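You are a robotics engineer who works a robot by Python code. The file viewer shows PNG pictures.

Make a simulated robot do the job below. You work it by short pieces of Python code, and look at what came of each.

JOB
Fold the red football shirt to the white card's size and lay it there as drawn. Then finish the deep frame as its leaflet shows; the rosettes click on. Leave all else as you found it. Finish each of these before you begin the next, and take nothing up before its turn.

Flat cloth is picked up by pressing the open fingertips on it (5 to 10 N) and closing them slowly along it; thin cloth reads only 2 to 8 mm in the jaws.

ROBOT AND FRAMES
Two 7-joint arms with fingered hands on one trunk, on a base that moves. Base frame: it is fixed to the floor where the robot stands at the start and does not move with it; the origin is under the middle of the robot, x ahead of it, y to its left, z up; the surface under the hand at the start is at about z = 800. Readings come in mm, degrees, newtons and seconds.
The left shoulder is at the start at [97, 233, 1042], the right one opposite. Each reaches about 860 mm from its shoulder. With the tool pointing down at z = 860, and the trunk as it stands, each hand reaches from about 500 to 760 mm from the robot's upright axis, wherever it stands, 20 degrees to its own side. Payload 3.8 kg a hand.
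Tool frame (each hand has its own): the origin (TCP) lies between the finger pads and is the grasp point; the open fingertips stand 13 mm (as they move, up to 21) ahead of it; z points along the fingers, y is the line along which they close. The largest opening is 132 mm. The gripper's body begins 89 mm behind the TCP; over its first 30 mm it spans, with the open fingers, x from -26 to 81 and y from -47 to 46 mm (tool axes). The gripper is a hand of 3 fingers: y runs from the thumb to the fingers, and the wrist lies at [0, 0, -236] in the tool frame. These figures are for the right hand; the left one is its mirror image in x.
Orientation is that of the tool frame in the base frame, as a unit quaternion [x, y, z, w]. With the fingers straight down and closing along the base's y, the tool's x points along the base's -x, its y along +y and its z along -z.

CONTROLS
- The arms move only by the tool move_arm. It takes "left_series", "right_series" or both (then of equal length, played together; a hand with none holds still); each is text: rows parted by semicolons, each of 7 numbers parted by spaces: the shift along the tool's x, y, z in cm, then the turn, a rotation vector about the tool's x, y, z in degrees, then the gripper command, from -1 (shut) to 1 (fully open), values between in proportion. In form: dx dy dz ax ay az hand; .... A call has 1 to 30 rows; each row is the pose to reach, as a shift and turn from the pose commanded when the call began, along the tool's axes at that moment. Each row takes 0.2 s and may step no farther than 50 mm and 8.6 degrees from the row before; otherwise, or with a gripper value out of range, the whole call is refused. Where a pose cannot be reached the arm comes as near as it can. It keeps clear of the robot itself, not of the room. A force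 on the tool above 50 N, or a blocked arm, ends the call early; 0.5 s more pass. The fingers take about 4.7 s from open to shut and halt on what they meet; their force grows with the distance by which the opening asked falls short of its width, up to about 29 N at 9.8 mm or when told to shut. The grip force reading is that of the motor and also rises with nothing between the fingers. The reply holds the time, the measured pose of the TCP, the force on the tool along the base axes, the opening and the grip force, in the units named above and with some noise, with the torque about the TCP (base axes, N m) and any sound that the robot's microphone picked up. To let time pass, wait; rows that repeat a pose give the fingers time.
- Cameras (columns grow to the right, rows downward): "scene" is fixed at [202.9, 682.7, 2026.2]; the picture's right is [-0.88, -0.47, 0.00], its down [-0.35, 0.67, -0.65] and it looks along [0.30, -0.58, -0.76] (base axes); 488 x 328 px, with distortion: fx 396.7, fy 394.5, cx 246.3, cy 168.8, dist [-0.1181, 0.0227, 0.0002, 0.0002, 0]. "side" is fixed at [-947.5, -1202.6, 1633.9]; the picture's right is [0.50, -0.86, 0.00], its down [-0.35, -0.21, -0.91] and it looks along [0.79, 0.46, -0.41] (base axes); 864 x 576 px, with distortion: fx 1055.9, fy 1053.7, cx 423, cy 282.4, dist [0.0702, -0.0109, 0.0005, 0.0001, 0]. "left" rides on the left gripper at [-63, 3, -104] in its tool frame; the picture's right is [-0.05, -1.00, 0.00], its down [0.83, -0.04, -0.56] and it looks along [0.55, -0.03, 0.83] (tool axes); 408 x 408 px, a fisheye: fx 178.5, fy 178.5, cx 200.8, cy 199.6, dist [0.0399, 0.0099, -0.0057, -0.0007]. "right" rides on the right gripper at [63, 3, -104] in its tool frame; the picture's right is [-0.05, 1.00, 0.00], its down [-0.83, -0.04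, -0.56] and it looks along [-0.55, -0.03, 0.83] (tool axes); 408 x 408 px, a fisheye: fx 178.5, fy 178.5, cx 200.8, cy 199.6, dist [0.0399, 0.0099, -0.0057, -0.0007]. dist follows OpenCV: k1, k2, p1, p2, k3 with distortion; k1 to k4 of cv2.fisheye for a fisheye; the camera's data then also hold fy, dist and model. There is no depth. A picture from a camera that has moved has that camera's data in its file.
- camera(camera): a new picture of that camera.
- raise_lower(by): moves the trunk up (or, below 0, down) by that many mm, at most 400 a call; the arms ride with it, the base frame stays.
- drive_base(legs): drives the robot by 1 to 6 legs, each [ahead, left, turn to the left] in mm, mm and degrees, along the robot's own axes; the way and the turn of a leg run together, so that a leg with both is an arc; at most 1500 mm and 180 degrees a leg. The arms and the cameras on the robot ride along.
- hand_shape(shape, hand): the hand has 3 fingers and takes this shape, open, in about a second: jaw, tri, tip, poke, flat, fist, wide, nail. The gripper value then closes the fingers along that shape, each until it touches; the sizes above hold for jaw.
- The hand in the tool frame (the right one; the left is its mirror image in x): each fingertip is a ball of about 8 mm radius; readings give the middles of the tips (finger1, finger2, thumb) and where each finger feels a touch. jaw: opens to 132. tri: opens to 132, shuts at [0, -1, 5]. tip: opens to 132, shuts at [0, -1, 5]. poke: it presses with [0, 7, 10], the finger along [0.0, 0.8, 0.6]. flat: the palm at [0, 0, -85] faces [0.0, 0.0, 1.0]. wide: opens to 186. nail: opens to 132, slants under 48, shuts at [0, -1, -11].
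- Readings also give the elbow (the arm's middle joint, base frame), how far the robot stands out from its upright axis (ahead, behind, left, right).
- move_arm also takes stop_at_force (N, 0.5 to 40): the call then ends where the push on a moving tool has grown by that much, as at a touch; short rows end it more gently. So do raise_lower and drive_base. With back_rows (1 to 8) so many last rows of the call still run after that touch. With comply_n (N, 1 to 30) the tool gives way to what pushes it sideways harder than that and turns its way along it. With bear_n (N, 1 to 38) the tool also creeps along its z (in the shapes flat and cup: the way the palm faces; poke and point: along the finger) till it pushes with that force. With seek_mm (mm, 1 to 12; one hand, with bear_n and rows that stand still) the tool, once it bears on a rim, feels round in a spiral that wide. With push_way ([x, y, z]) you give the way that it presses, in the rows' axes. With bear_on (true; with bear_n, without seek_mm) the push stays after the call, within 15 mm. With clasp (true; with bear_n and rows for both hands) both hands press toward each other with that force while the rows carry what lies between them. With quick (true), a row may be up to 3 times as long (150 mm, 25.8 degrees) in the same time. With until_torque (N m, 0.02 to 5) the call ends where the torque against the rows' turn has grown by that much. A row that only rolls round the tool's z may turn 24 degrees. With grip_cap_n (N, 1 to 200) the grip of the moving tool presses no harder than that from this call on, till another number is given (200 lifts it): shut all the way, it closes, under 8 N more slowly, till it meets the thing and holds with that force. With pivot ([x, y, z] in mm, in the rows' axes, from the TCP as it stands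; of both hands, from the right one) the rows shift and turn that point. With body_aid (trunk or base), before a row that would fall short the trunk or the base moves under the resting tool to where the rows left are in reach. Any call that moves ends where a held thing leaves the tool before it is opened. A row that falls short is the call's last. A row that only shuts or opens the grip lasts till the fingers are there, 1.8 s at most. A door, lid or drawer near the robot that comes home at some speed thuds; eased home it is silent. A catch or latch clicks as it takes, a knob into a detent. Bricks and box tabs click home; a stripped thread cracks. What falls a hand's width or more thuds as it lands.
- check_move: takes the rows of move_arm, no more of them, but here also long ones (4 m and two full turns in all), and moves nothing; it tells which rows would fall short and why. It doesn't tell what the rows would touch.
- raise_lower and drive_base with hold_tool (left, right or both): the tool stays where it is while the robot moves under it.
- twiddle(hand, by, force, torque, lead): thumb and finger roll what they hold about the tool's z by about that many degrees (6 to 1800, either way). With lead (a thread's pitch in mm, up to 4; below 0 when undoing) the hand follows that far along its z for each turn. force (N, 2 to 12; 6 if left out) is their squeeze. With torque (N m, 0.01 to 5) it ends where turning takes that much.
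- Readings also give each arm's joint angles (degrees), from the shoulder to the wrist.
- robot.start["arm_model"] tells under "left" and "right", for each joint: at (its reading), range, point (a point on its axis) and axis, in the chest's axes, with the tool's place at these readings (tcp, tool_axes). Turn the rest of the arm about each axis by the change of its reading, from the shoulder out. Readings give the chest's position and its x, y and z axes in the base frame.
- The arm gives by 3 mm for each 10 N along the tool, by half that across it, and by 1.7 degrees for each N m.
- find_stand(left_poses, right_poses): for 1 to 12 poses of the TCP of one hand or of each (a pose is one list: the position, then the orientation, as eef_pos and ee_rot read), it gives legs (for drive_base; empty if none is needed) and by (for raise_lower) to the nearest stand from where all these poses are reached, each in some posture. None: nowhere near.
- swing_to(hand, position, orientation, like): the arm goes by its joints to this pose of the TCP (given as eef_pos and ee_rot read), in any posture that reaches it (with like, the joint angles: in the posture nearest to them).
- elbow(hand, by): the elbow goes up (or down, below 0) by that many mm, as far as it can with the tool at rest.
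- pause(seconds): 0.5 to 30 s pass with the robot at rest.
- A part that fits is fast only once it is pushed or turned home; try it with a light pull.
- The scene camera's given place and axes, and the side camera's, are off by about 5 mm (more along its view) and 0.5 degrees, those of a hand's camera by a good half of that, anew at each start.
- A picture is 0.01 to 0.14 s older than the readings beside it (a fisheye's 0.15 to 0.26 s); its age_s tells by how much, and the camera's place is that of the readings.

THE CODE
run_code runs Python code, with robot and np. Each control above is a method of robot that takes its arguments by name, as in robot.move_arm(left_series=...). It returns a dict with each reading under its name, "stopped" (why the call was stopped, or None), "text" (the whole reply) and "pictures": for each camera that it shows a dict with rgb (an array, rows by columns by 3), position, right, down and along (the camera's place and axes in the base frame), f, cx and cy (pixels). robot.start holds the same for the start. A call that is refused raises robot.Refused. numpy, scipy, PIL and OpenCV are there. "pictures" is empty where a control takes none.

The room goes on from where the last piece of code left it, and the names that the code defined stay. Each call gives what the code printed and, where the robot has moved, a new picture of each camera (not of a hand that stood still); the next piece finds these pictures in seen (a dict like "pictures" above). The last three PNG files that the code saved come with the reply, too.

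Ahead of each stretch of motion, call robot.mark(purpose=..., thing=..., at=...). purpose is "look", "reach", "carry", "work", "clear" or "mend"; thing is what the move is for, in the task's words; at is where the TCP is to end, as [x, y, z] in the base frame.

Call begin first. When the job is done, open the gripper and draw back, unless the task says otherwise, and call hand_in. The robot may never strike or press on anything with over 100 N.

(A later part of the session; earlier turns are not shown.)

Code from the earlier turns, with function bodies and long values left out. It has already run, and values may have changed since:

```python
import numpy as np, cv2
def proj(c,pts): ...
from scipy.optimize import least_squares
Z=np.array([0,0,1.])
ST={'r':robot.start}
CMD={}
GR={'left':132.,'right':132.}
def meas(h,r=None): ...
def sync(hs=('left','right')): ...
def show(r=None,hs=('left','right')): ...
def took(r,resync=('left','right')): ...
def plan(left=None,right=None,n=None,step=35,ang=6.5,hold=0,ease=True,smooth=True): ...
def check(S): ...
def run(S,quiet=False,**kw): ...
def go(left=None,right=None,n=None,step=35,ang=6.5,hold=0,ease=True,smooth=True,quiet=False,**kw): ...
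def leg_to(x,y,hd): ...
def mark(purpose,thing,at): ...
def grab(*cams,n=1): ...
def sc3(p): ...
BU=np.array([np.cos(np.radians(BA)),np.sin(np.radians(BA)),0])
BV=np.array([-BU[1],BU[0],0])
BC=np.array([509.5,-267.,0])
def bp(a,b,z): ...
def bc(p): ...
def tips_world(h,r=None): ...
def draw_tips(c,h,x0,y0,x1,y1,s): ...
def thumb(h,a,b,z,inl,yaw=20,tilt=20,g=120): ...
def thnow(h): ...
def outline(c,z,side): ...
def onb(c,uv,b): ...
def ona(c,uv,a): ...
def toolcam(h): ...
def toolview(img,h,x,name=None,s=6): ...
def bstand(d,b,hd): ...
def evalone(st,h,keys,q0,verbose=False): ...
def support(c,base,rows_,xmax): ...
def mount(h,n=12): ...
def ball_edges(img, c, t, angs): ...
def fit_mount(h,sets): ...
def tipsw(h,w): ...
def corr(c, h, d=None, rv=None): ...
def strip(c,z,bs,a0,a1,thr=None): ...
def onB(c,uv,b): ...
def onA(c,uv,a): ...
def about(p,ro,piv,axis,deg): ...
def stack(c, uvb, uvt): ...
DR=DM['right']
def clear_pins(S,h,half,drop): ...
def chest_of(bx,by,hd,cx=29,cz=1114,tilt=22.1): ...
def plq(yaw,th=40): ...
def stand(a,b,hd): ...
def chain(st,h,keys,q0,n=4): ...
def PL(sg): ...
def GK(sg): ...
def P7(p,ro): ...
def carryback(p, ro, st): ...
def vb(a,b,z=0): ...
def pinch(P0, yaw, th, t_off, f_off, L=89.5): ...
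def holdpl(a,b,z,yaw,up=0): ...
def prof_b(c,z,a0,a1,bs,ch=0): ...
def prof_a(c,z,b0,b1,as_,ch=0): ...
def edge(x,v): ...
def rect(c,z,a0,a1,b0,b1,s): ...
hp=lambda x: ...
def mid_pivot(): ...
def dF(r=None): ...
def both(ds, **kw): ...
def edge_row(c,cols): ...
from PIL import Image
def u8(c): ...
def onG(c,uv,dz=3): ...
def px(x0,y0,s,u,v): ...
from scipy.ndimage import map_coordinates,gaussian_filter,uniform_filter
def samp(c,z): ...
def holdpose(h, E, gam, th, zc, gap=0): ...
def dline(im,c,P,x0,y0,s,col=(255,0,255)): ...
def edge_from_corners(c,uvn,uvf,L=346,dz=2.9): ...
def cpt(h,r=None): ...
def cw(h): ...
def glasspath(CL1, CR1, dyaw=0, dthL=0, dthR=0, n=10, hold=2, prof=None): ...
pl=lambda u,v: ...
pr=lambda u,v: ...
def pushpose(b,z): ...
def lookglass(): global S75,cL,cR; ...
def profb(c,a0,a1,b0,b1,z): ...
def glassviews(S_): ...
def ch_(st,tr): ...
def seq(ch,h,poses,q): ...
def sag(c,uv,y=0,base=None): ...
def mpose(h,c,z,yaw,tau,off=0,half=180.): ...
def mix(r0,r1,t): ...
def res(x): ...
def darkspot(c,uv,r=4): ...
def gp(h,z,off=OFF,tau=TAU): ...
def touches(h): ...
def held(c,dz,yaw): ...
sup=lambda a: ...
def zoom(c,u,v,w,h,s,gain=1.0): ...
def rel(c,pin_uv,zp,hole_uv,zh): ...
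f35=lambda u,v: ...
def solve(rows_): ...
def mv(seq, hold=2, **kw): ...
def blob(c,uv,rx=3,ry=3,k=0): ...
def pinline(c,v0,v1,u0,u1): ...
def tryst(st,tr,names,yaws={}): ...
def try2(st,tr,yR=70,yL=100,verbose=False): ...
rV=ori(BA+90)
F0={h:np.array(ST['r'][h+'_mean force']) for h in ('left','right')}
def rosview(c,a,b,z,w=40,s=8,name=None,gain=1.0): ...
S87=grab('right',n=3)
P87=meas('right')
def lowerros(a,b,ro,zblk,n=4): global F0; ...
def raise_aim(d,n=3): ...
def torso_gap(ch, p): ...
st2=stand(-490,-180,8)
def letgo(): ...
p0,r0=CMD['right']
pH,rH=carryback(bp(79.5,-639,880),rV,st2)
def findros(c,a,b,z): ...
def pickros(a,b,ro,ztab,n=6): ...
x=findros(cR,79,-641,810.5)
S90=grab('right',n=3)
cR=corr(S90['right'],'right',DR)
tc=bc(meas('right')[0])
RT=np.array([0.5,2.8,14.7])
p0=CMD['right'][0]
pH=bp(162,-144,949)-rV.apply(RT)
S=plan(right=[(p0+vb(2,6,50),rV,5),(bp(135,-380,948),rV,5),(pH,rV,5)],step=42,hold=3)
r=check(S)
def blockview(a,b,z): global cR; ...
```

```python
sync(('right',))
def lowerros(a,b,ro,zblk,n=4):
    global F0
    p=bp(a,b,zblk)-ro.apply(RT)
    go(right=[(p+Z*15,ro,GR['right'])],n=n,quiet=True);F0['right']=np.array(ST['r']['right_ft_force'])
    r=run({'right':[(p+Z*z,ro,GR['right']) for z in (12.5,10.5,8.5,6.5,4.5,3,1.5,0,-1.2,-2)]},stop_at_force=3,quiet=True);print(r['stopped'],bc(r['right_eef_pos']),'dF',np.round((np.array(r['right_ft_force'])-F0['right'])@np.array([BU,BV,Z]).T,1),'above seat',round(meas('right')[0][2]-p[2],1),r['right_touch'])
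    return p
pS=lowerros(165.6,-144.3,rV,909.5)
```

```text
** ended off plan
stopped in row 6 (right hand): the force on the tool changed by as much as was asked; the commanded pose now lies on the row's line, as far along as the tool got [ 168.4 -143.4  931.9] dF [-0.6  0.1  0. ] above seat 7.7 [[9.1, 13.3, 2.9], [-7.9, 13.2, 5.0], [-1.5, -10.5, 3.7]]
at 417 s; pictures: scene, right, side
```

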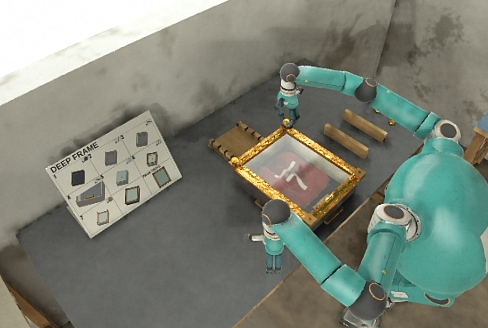

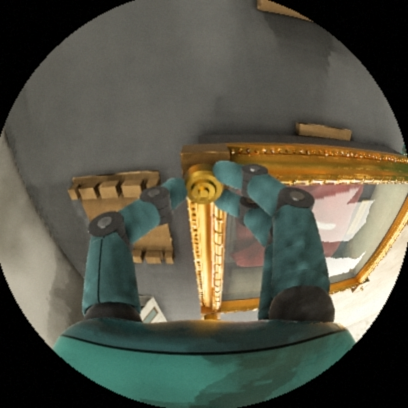

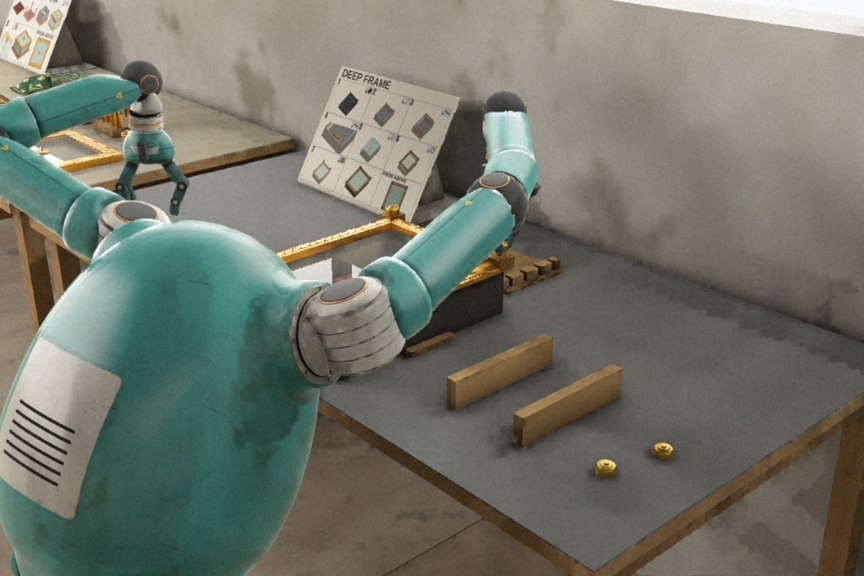

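```python
S91=grab('right',n=3);cR=corr(S91['right'],'right',DR);tc=bc(meas('right')[0])
c1=corr(S87['right'],'right',DR);t1=bc(P87[0])
Image.fromarray(np.hstack([np.array(rosview(cR,165,-144,z,w=25,s=10,gain=1.2)) for z in (909.5,tc[2]-14.7,tc[2]+1)])).save('a.png');print(tc)
Image.fromarray(np.hstack([zoom(S87['right'],178,155,50,60,12,1.1),zoom(S91['right'],178,155,50,60,12,1.1)])).save('b.png')
```

```text
[ 168.4 -143.4  931.9]
at 417 s; pictures: a.png, b.png
```

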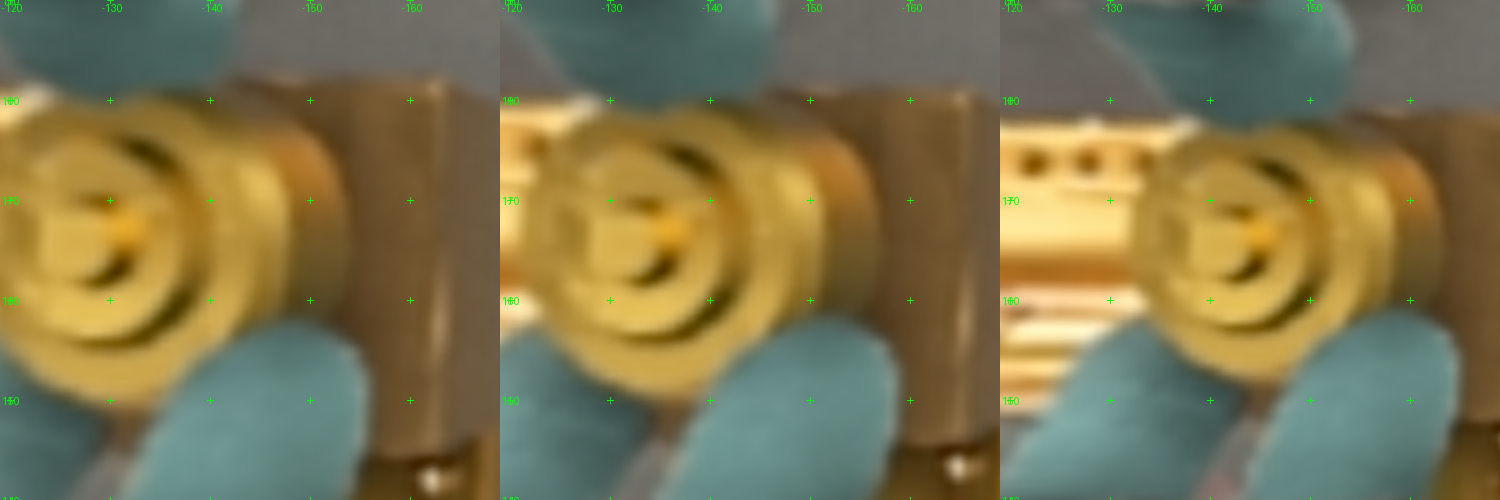

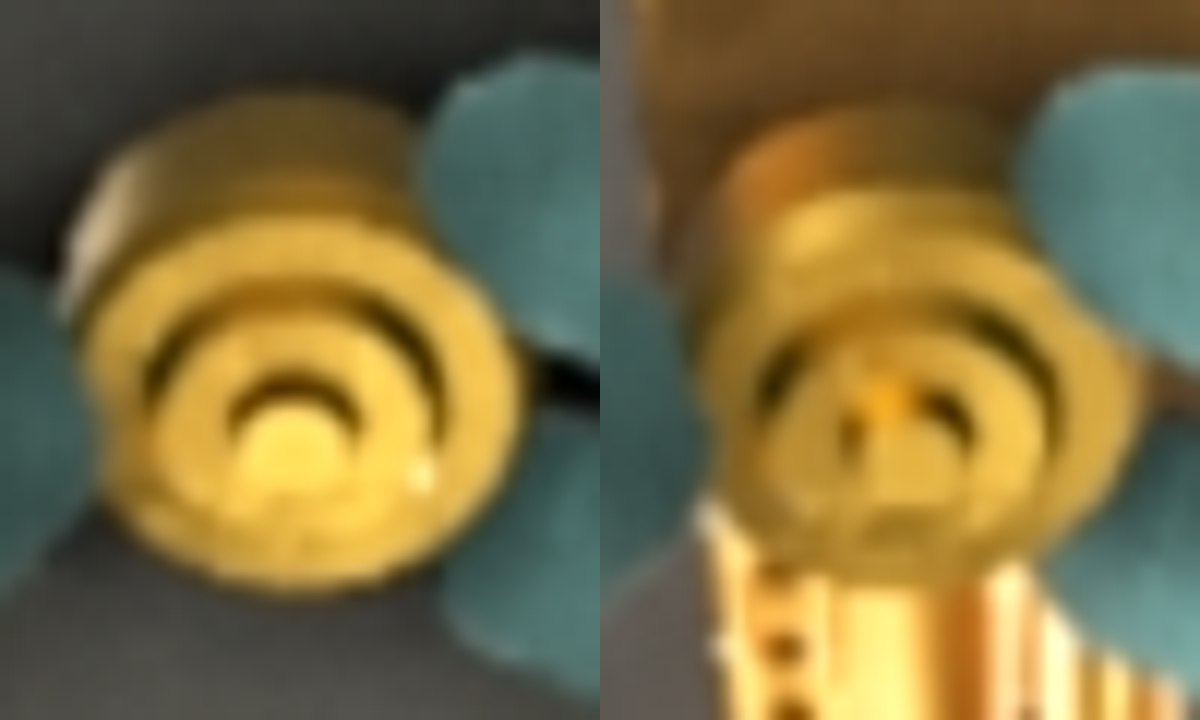

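```python
p0,r0=CMD['right'];print(bc(p0))
r=run({'right':[(p0+vb(-0.9,-0.8,z),r0,5) for z in (0.3,-1,-2.5,-4,-5.5,-7,-8)]},stop_at_force=4,quiet=True)
print(r['stopped'],bc(r['right_eef_pos']),'dF',np.round((np.array(r['right_ft_force'])-F0['right'])@np.array([BU,BV,Z]).T,1),'above seat',round(meas('right')[0][2]-pS[2],1),r['right_touch'])
```

```text
[ 168.4 -143.4  931.9]
** ended off plan
stopped in row 7 (right hand): the force on the tool changed by as much as was asked; the commanded pose now lies on the row's line, as far along as the tool got [ 167.1 -144.1  924.4] dF [-3.5  0.   0.5] above seat 0.2 [[8.7, 12.0, 2.8], [-7.3, 13.4, 3.9], [-0.8, -11.5, 3.6]]
at 419 s; pictures: scene, right, side
```

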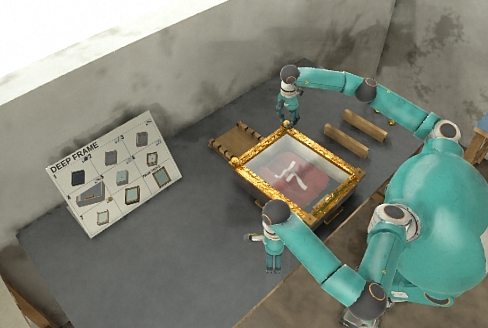

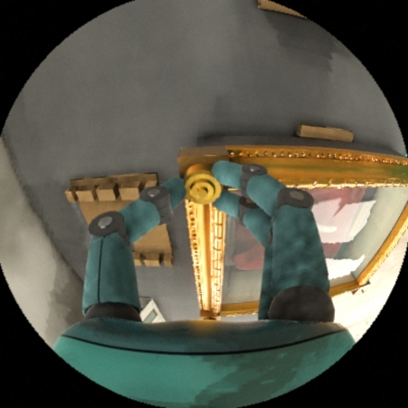

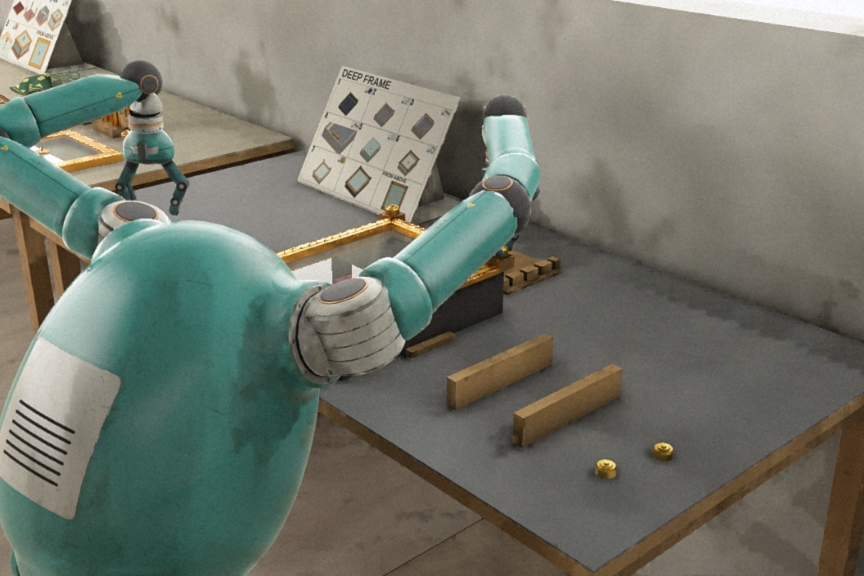

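```python
def pressros(da=0,db=0,n=7):
    mark('work','rosette',CMD['right'][0]-Z*2.5);p0,r0=CMD['right']
    r=run({'right':[(p0+vb(da,db),r0,GR['right'])]*n},bear_n=20,quiet=True)
    print(r['stopped'],bc(r['right_eef_pos']),'dF',np.round((np.array(r['right_ft_force'])-F0['right'])@np.array([BU,BV,Z]).T,1),[l for l in r['text'].split('\n') if 'heard' in l],r['right_touch']);return r
r=pressros(-1.1)
```

```text
None [ 165.9 -144.3  921.4] dF [-1.2 -0.6 19.7] ['heard: snap'] [[9.8, 12.8, 6.5], [-8.5, 12.8, 5.9], [-1.1, -12.1, 2.5]]
at 420 s; pictures: scene, right, side
```

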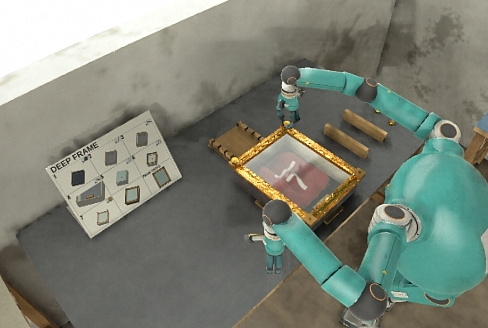

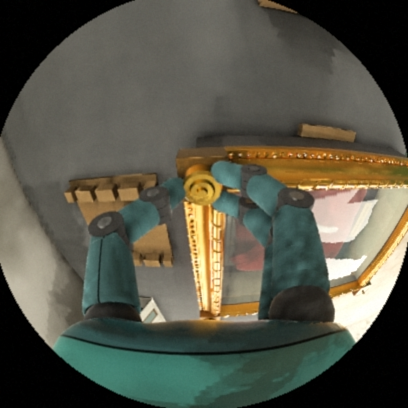

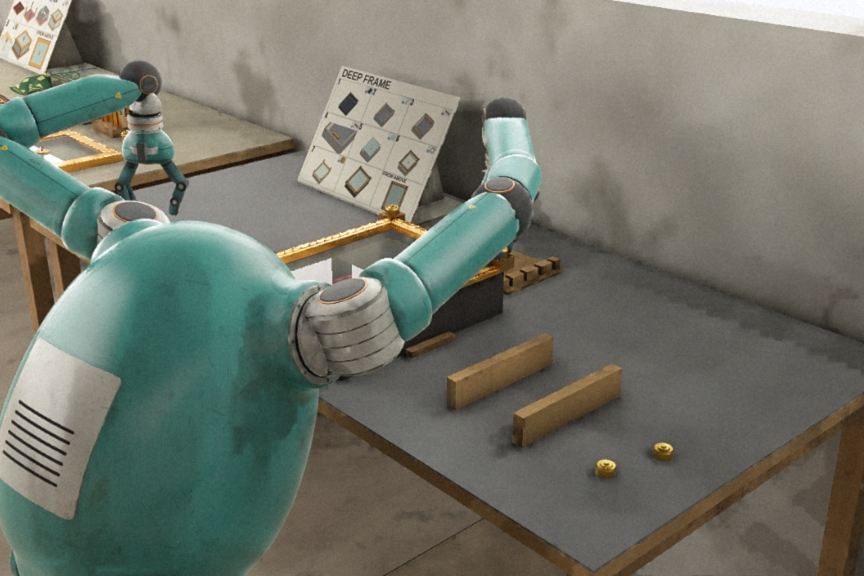

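```python
def pullcheck(d0):
    f0=ST['r']['right_ft_force'][2]-F0['right'][2];f=raise_aim(d0,4)
    if f>-2.3:
        k=max(1.5,(f0-f)/d0);f=raise_aim((f+3.4)/k,2)
    return f
f=pullcheck(12)
```

```text
z 922.7 Fz -1.3 None [] [[8.3, 13.1, 3.9], [-7.8, 13.5, 4.5], [-0.3, -11.7, 3.3]]
z 922.7 Fz -3.0 None [] [[8.9, 12.6, 3.5], [-7.6, 14.5, 5.3], [-0.6, -11.0, 3.2]]
at 423 s; pictures: scene, side
```

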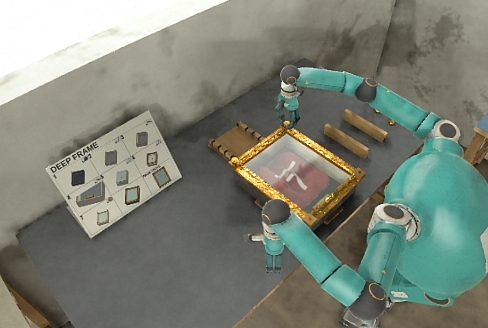

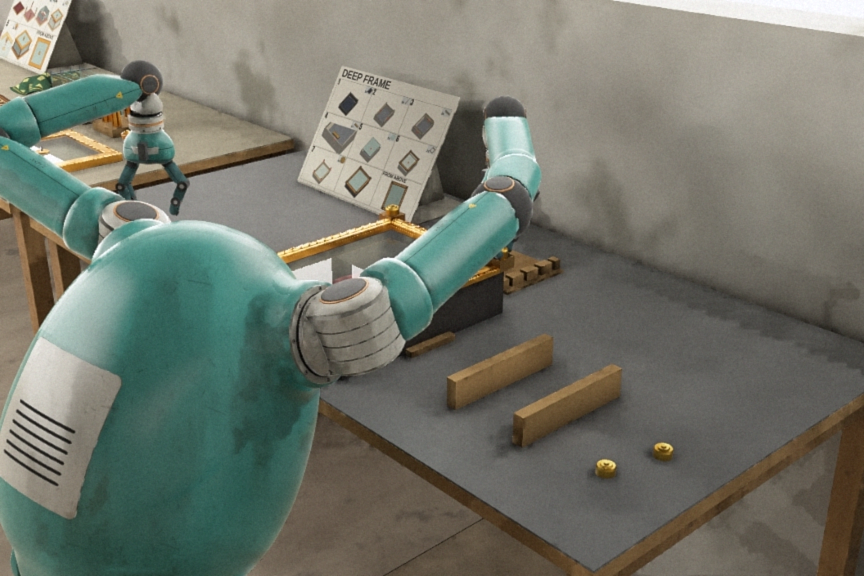

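```python
def toros(a,b,via):
    global cR
    mark('clear','rosette',CMD['right'][0]+Z*40);letgo();p0,r0=CMD['right']
    S=plan(right=[(p0+Z*38,r0,42)]+[(bp(*v),rV,42) for v in via]+[(bp(a+2,b+0.7,866),rV,42)],step=42,hold=3)
    r=check(S)
    if 'every row' not in r['text']: return None
    mark('reach','rosette',bp(a+2,b,811));r=run(S,quiet=True);print(r['stopped'],bc(r['right_eef_pos']),r['right_joint angles'])
    cR=corr(grab('right',n=3)['right'],'right',DR);x=findros(cR,a,b,810.8);print(x)
    Image.fromarray(np.hstack([np.array(rosview(cR,a,b,z,w=30,s=10)) for z in (795.5,810.8)])).save('a.png');return x
x=toros(2,-626,[(85,-410,948)])
```

```text
open 42.4 [623.5, -456.0, 922.3] [0.1, -0.2, 0.6]
check: every row is in reach
right fingertips at the last pose, as now bent (base frame): [[287.0, -865.0, 860.0], [296.0, -842.0, 861.0], [348.0, -872.0, 861.0]]
None [   4.4 -625.2  865.5] [96.7, 115.1, -70.7, 101.5, -72.7, 83.3, 19.3]
[  -1.06383772 -627.86023608]
at 428 s; pictures: scene, right, side, a.png
```

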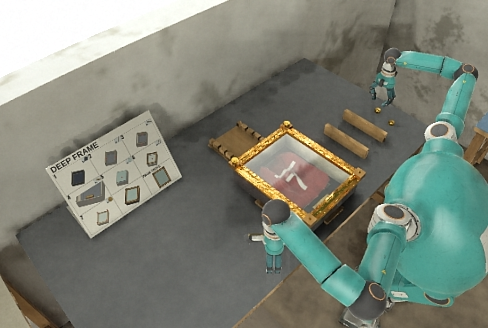

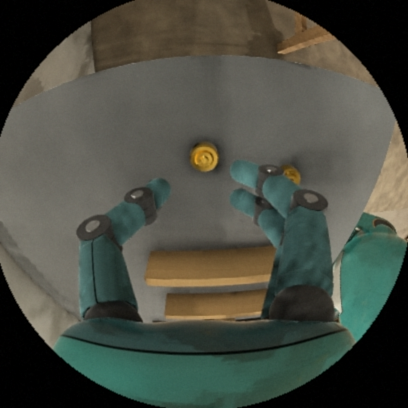

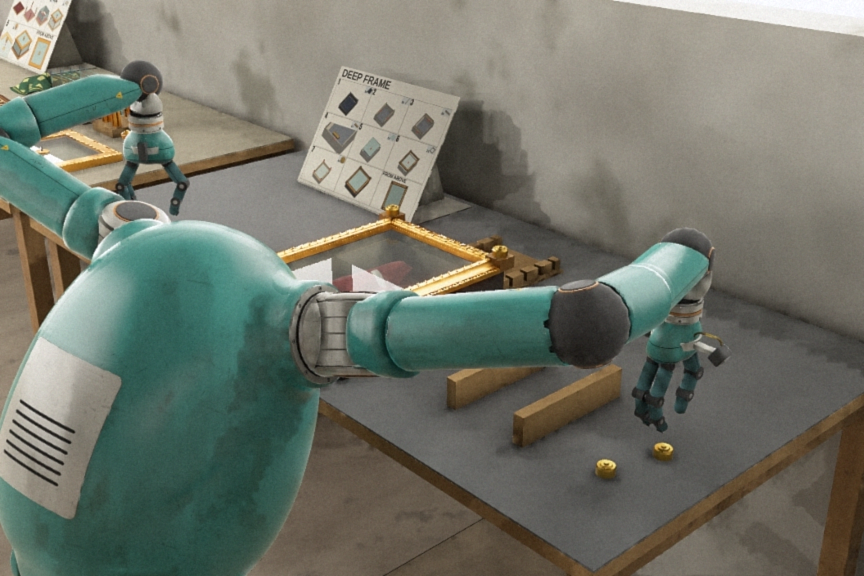

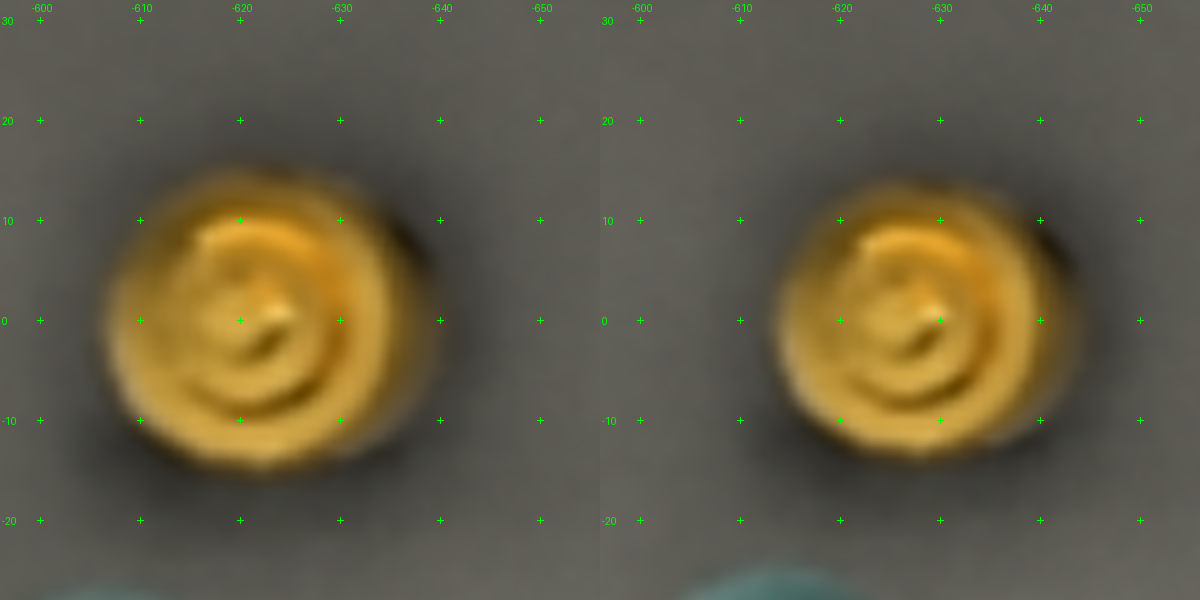

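```python
pickros(-0.1,-626.9,rV,795.3,n=5)
S92=grab('right',n=3);cR=corr(S92['right'],'right',DR);tc=bc(meas('right')[0])
Image.fromarray(np.hstack([np.array(rosview(cR,tc[0],tc[1],tc[2]+dz,w=25,s=12)) for dz in (-14.7,1)])).save('b.png');print(tc)
r=ST['r'];ok=r['right_grasp_force']>12 and all(t is not None for t in r['right_touch'])
RT=np.array([0.6,2.0,14.7]);sync(('right',));p0=CMD['right'][0]
pH=bp(-195,146,949)-rV.apply(RT)
S=plan(right=[(p0+vb(0,5,55),rV,5),(bp(-55,-330,958),rV,5),(bp(-125,-60,966),rV,5),(pH,rV,5)],step=43,hold=3)
print(len(S['right']),[bc(b[0]).tolist() for b in S['right'][:8]]);r=check(S)
if ok and 'every row' in r['text']:
    mark('carry','rosette',pH-Z*40);run(S);blockview(-195,146,909)
```

```text
down [   2.5 -625.8  811. ] [array([ -24.2, -636.9,  796.8]), array([ -24.8, -612.9,  796.9]), array([  34.5, -625.9,  797.4])] [-0.4, -0.8, 5.0]
t 432.4 stopped: None
  right [318.2, -862.6, 810.5] F [0.0, -0.9, 2.0] T [0.1, -0.02, -0.01] w 21.8 gf 26.1 q [91, 114, -74, 103, -75, 74, 20]
  | left_mean force: [0.28, 0.13, -0.22]
  | right_mean force: [-0.32, -0.59, 0.88]
  | right_touch: [[8.9, 14.0, 4.7], [-6.6, 13.3, 3.7], [-0.1, -10.7, 1.9]]
  | right joints allow a turn about the tool's z of: [150.0, -190.0]
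[array([ -11.9, -634.5,  805.8]), array([ -11.2, -619. ,  806.8]), array([  12.8, -625.5,  808.6])] [[11.2, 17.2, 3.8], [-12.1, 15.3, 4.0], [0.2, -17.2, 2.7]]
[   2.1 -625.6  810.5]
27 [[2.2, -625.1, 826.5], [2.2, -622.0, 858.2], [1.2, -612.9, 879.6], [-2.3, -591.2, 897.4], [-8.0, -559.0, 913.1], [-15.4, -519.3, 926.6], [-24.1, -474.9, 937.8], [-33.4, -428.6, 946.7]]
check: every row is in reach
right fingertips at the last pose, as now bent (base frame): [[351.0, -74.0, 959.0], [359.0, -52.0, 959.0], [387.0, -73.0, 960.0]]
t 437.9 stopped: None
  right [370.7, -68.6, 962.9] F [-0.2, -0.5, 0.2] T [0.09, -0.04, 0.01] w 20.6 gf 26.6 q [150, -5, -70, 50, -72, 98, 98]
  | left_mean force: [0.25, 0.05, -0.06]
  | right_mean force: [-0.11, -0.3, 0.34]
  | right_touch: [[9.0, 12.8, 3.1], [-6.7, 12.7, 4.0], [0.4, -12.1, 3.6]]
  | right joints allow a turn about the tool's z of: [80.0, -270.0]
at 438 s; pictures: scene, right, side, b.png, a.png
```

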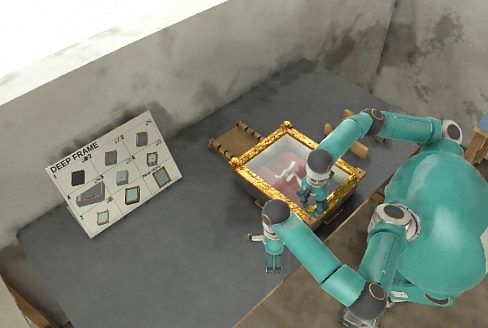

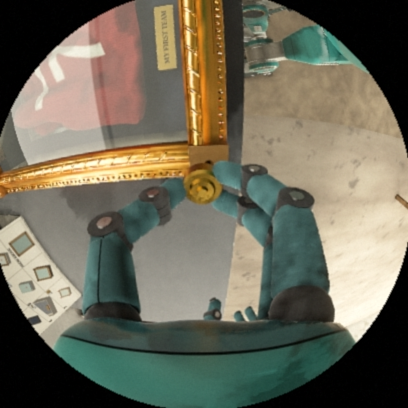

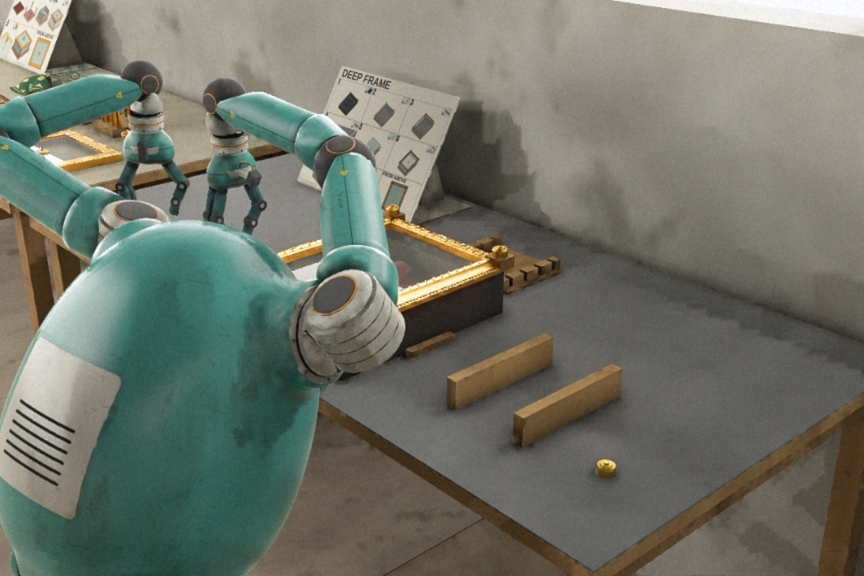

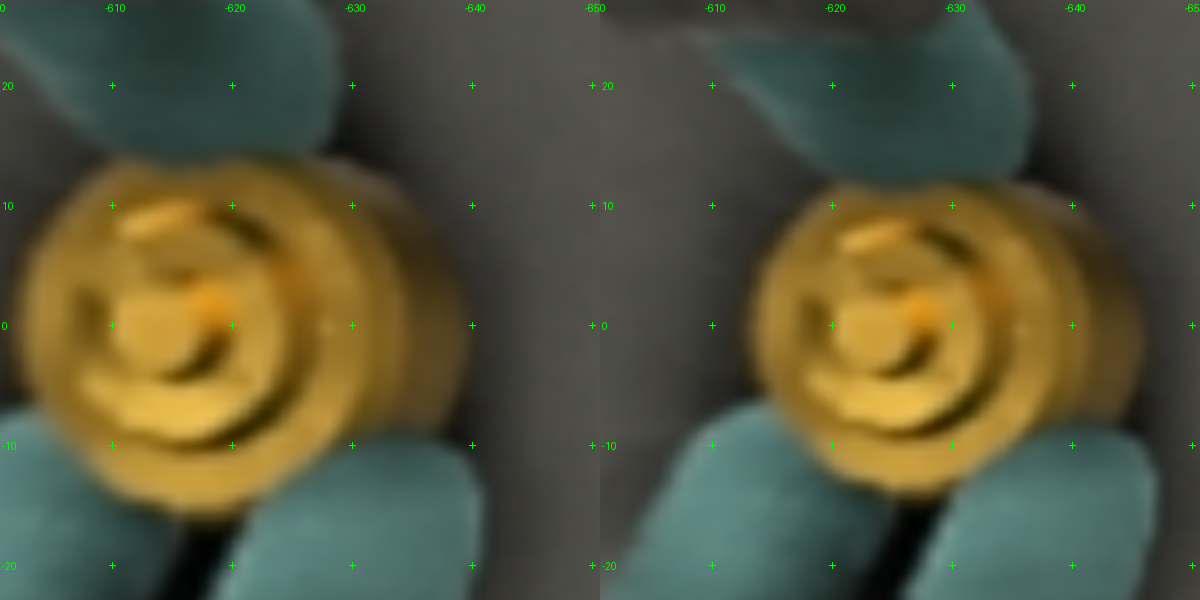

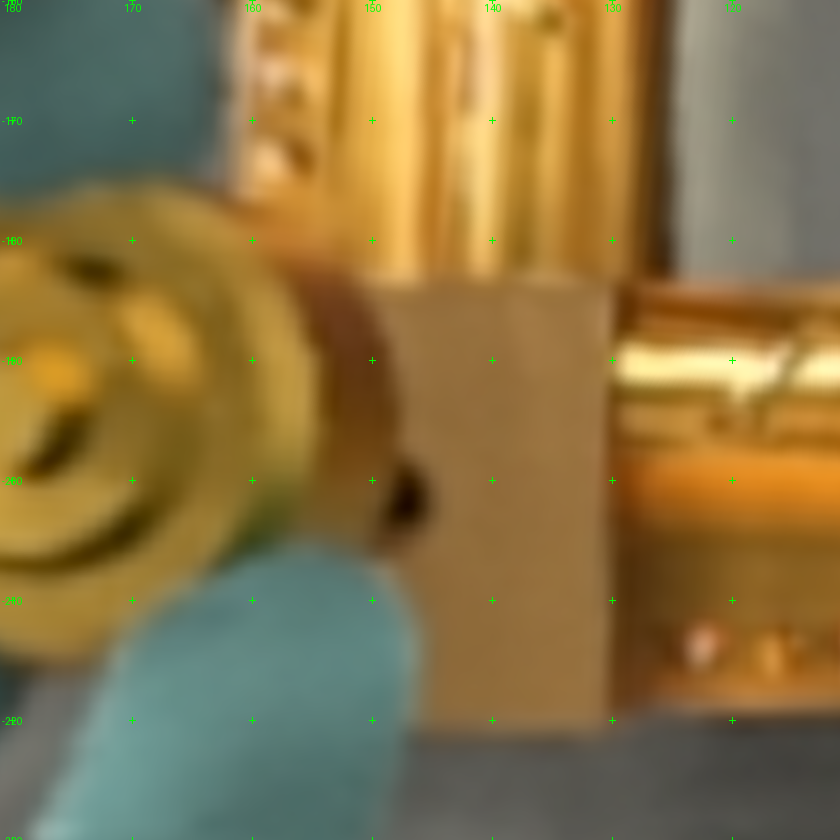

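```python
sync(('right',));RT=np.array([0.6,2.4,14.7])
pS=lowerros(-201.9,149.4,rV,909.0)
```

```text
** ended off plan
stopped in row 10 (right hand): the force on the tool changed by as much as was asked; the commanded pose now lies on the row's line, as far along as the tool got [-199.1  149.7  925.4] dF [0.3 0.2 1. ] above seat 1.7 [[8.8, 13.1, 2.8], [-6.6, 11.9, 4.6], [0.5, -11.6, 3.6]]
at 442 s; pictures: scene, right, side
```

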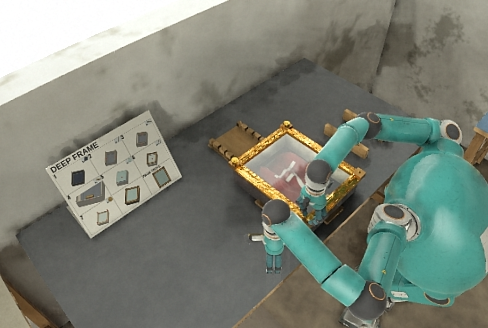

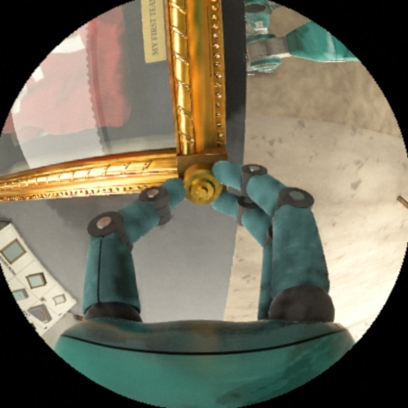

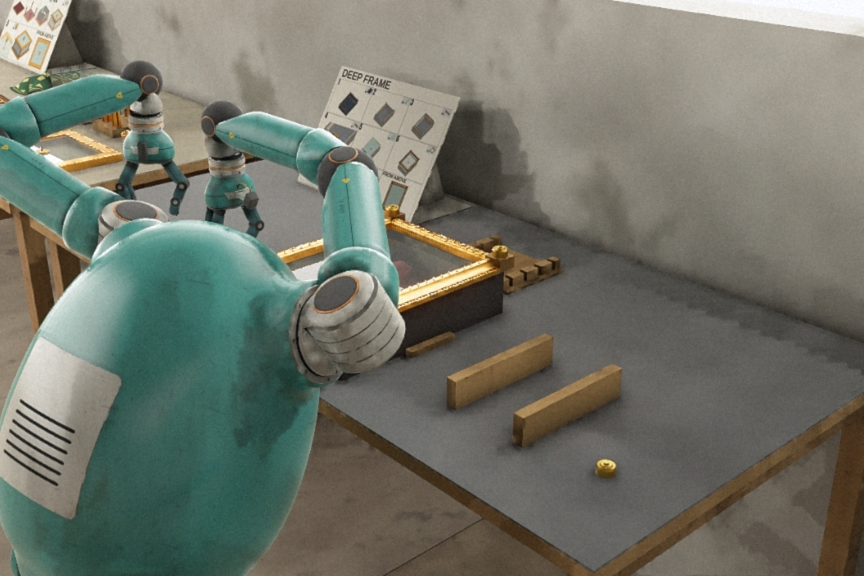

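```python
r=pressros()
if 'snap' in r['text']: f=pullcheck(12)
```

```text
None [-199.5  149.7  923.9] dF [ 0.1 -2.9 18.7] ['heard: snap'] [[9.1, 13.8, 6.7], [-9.9, 12.3, 6.9], [0.8, -12.4, 3.9]]
z 925.0 Fz -3.9 None [] [[8.2, 12.8, 4.9], [-6.7, 12.0, 3.6], [-0.5, -12.2, 3.2]]
at 444 s; pictures: scene, side
```

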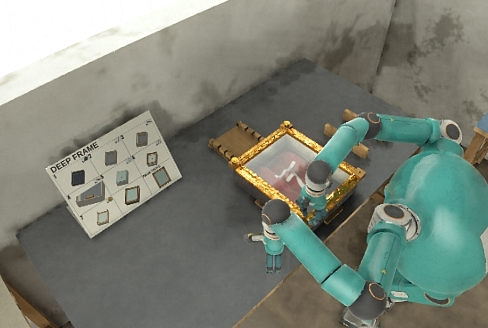

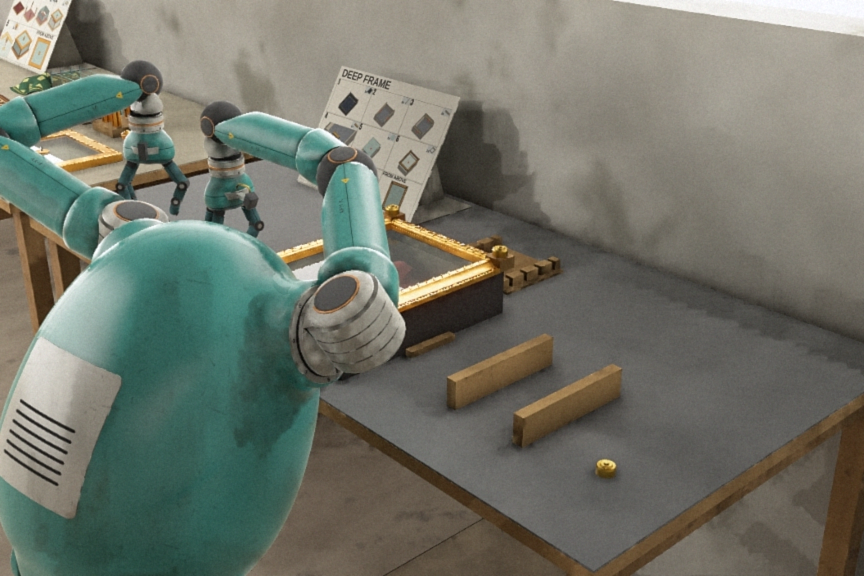

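```python
x=toros(-94,-600,[(-135,-60,966),(-100,-400,955)])
```

```text
open 40.4 [365.7, -62.0, 926.1] [-0.2, -0.3, 0.8]
check: every row is in reach
right fingertips at the last pose, as now bent (base frame): [[207.0, -812.0, 860.0], [215.0, -789.0, 860.0], [266.0, -818.0, 861.0]]
None [ -91.4 -599.9  864.9] [101.8, 130.6, -77.0, 123.9, -71.9, 78.9, 25.5]
[ -92.99997954 -600.07594375]
at 451 s; pictures: scene, right, side, a.png
```

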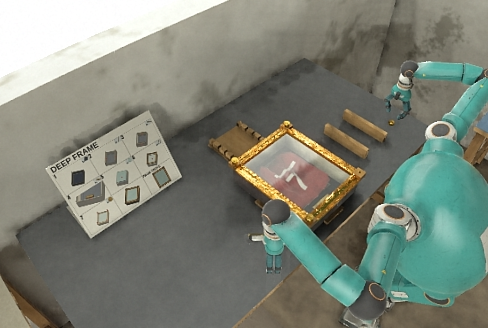

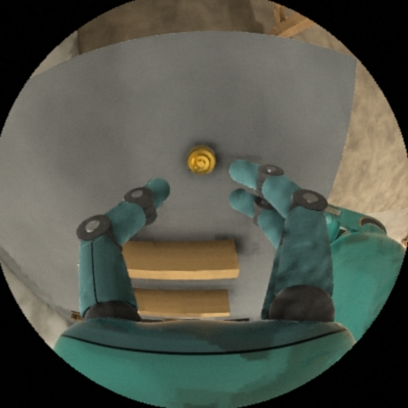

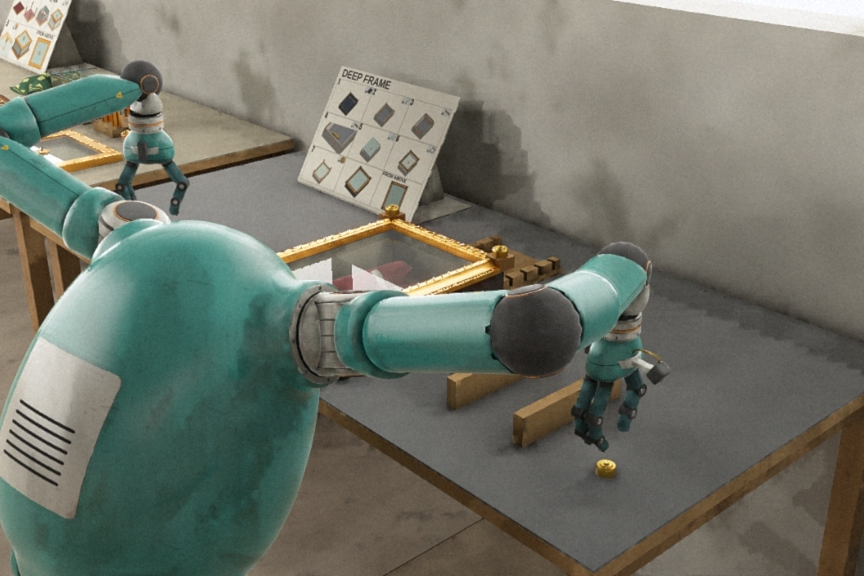

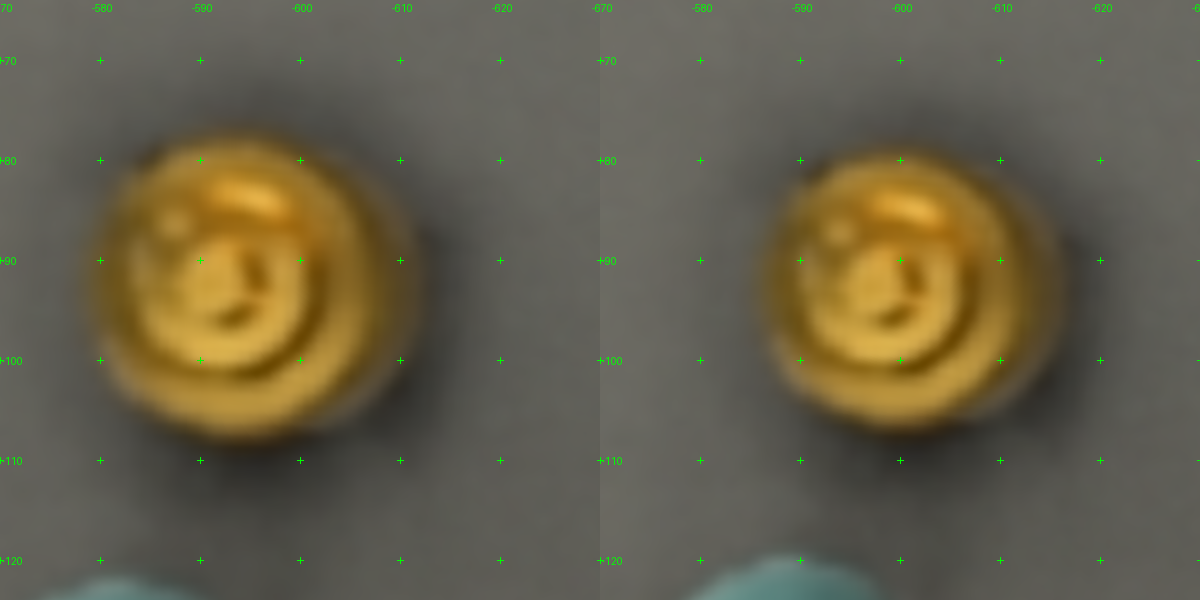

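```python
pickros(-92.9,-599.5,rV,796.8,n=5)
S93=grab('right',n=3);cR=corr(S93['right'],'right',DR);tc=bc(meas('right')[0])
Image.fromarray(np.hstack([np.array(rosview(cR,tc[0],tc[1],tc[2]+dz,w=25,s=12)) for dz in (-14.7,1)])).save('b.png');print(tc)
r=ST['r'];ok=r['right_grasp_force']>12 and all(t is not None for t in r['right_touch'])
sync(('right',));p0=CMD['right'][0]
pH=bp(-200,-144,952)-rV.apply(RT)
S=plan(right=[(p0+vb(0,5,60),rV,5),(bp(-125,-370,958),rV,5),(pH,rV,5)],step=41,hold=3)
print(len(S['right']),[bc(b[0]).tolist() for b in S['right'][:8]]);r=check(S)
if ok and 'every row' in r['text']:
    mark('carry','rosette',pH-Z*40);run(S);blockview(-200,-144,911)
```

```text
down [ -90.5 -599.2  812.1] [None, array([-117.1, -583.3,  798. ]), array([ -58.5, -595.5,  797.7])] [-0.5, -0.7, 3.4]
t 455.2 stopped: None
  right [238.1, -808.7, 812.0] F [-0.6, -0.1, 3.6] T [0.08, 0.02, 0.0] w 19.0 gf 18.0 q [97, 128, -83, 125, -77, 69, 27]
  | left_mean force: [0.42, -0.11, -0.1]
  | right_mean force: [-0.16, -0.41, 0.86]
  | right_touch: [[10.7, 15.2, 7.2], [-8.2, 12.9, 4.1], [1.6, -11.0, 3.1]]
  | right joints allow a turn about the tool's z of: [140.0, -200.0]
[array([-105.9, -609.8,  804.8]), array([-103.6, -590.9,  807.9]), array([ -79.7, -600.6,  808.9])] [[12.7, 19.1, 5.1], [-12.0, 17.0, 4.9], [-0.1, -17.2, 4.1]]
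[ -90.7 -599.1  812. ]
19 [[-90.7, -598.7, 827.7], [-90.7, -596.1, 859.4], [-91.0, -588.5, 883.9], [-92.7, -566.3, 903.6], [-96.1, -532.2, 920.8], [-101.1, -490.6, 935.3], [-107.9, -445.9, 946.6], [-116.3, -402.6, 954.4]]
check: every row is in reach
right fingertips at the last pose, as now bent (base frame): [[256.0, -348.0, 960.0], [265.0, -325.0, 960.0], [294.0, -347.0, 961.0]]
t 459.1 stopped: None
  right [277.6, -342.1, 964.9] F [-0.3, -0.8, 0.1] T [0.13, -0.06, 0.01] w 20.0 gf 17.6 q [136, 44, -61, 125, -62, 96, 123]
  | left_mean force: [0.44, -0.03, -0.08]
  | right_mean force: [-0.27, -0.54, 0.07]
  | right_touch: [[10.3, 13.0, 4.1], [-7.5, 12.7, 3.6], [1.3, -11.1, 2.6]]
  | right joints allow a turn about the tool's z of: [70.0, -300.0]
at 459 s; pictures: scene, right, side, b.png, a.png
```

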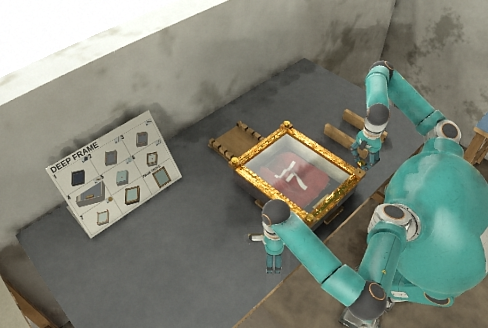

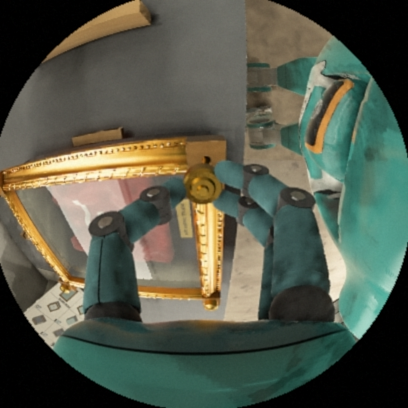

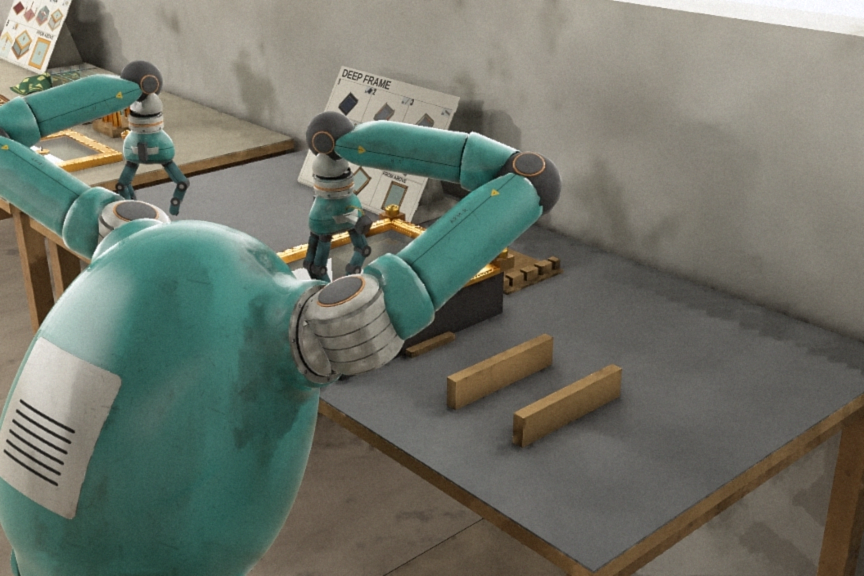

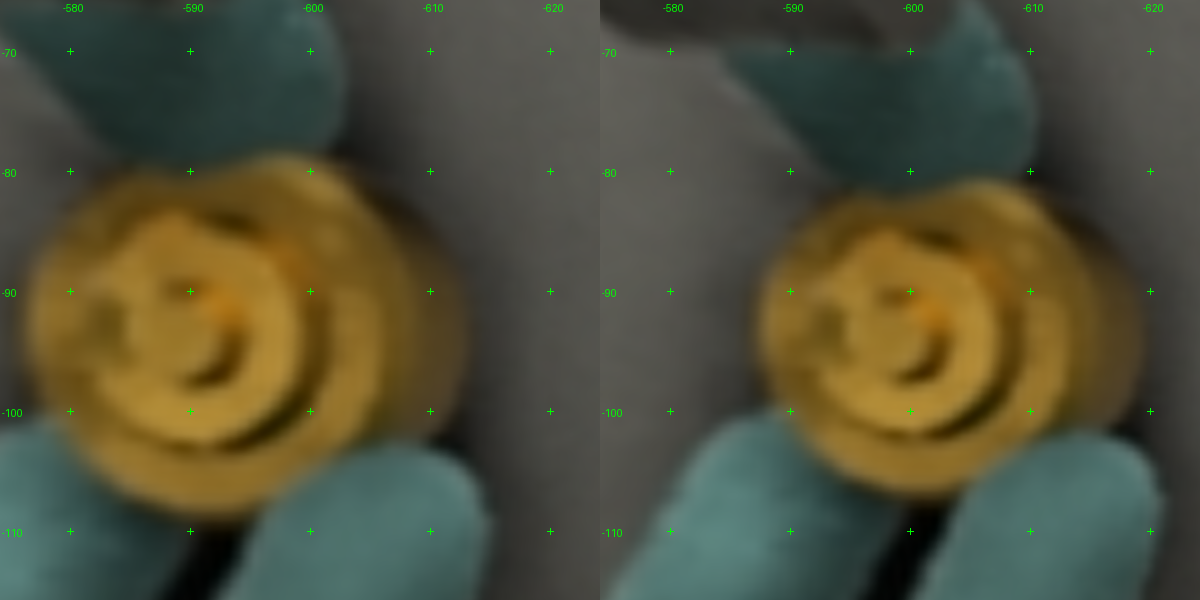

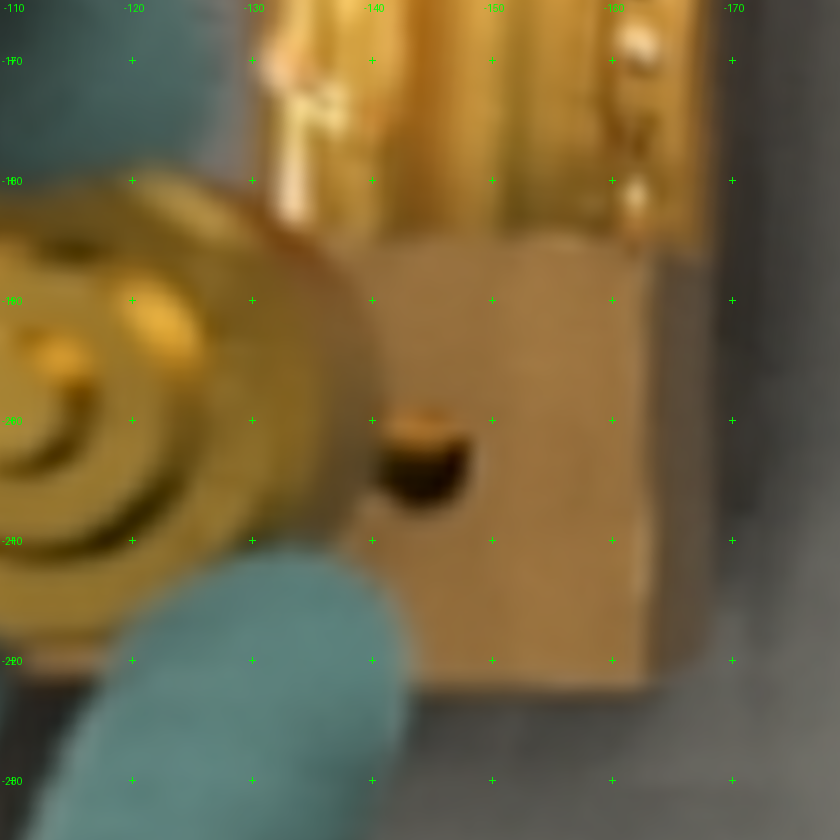

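```python
sync(('right',));RT=np.array([0.8,2.4,14.7])
pS=lowerros(-202.9,-144.3,rV,910.5)
```

```text
** ended off plan
stopped in row 10 (right hand): the force on the tool changed by as much as was asked; the commanded pose now lies on the row's line, as far along as the tool got [-200.3 -143.3  926.3] dF [-0.1  0.2  1. ] above seat 1.1 [[9.9, 13.1, 3.7], [-8.0, 11.5, 3.6], [1.4, -11.7, 3.0]]
at 463 s; pictures: scene, right, side
```

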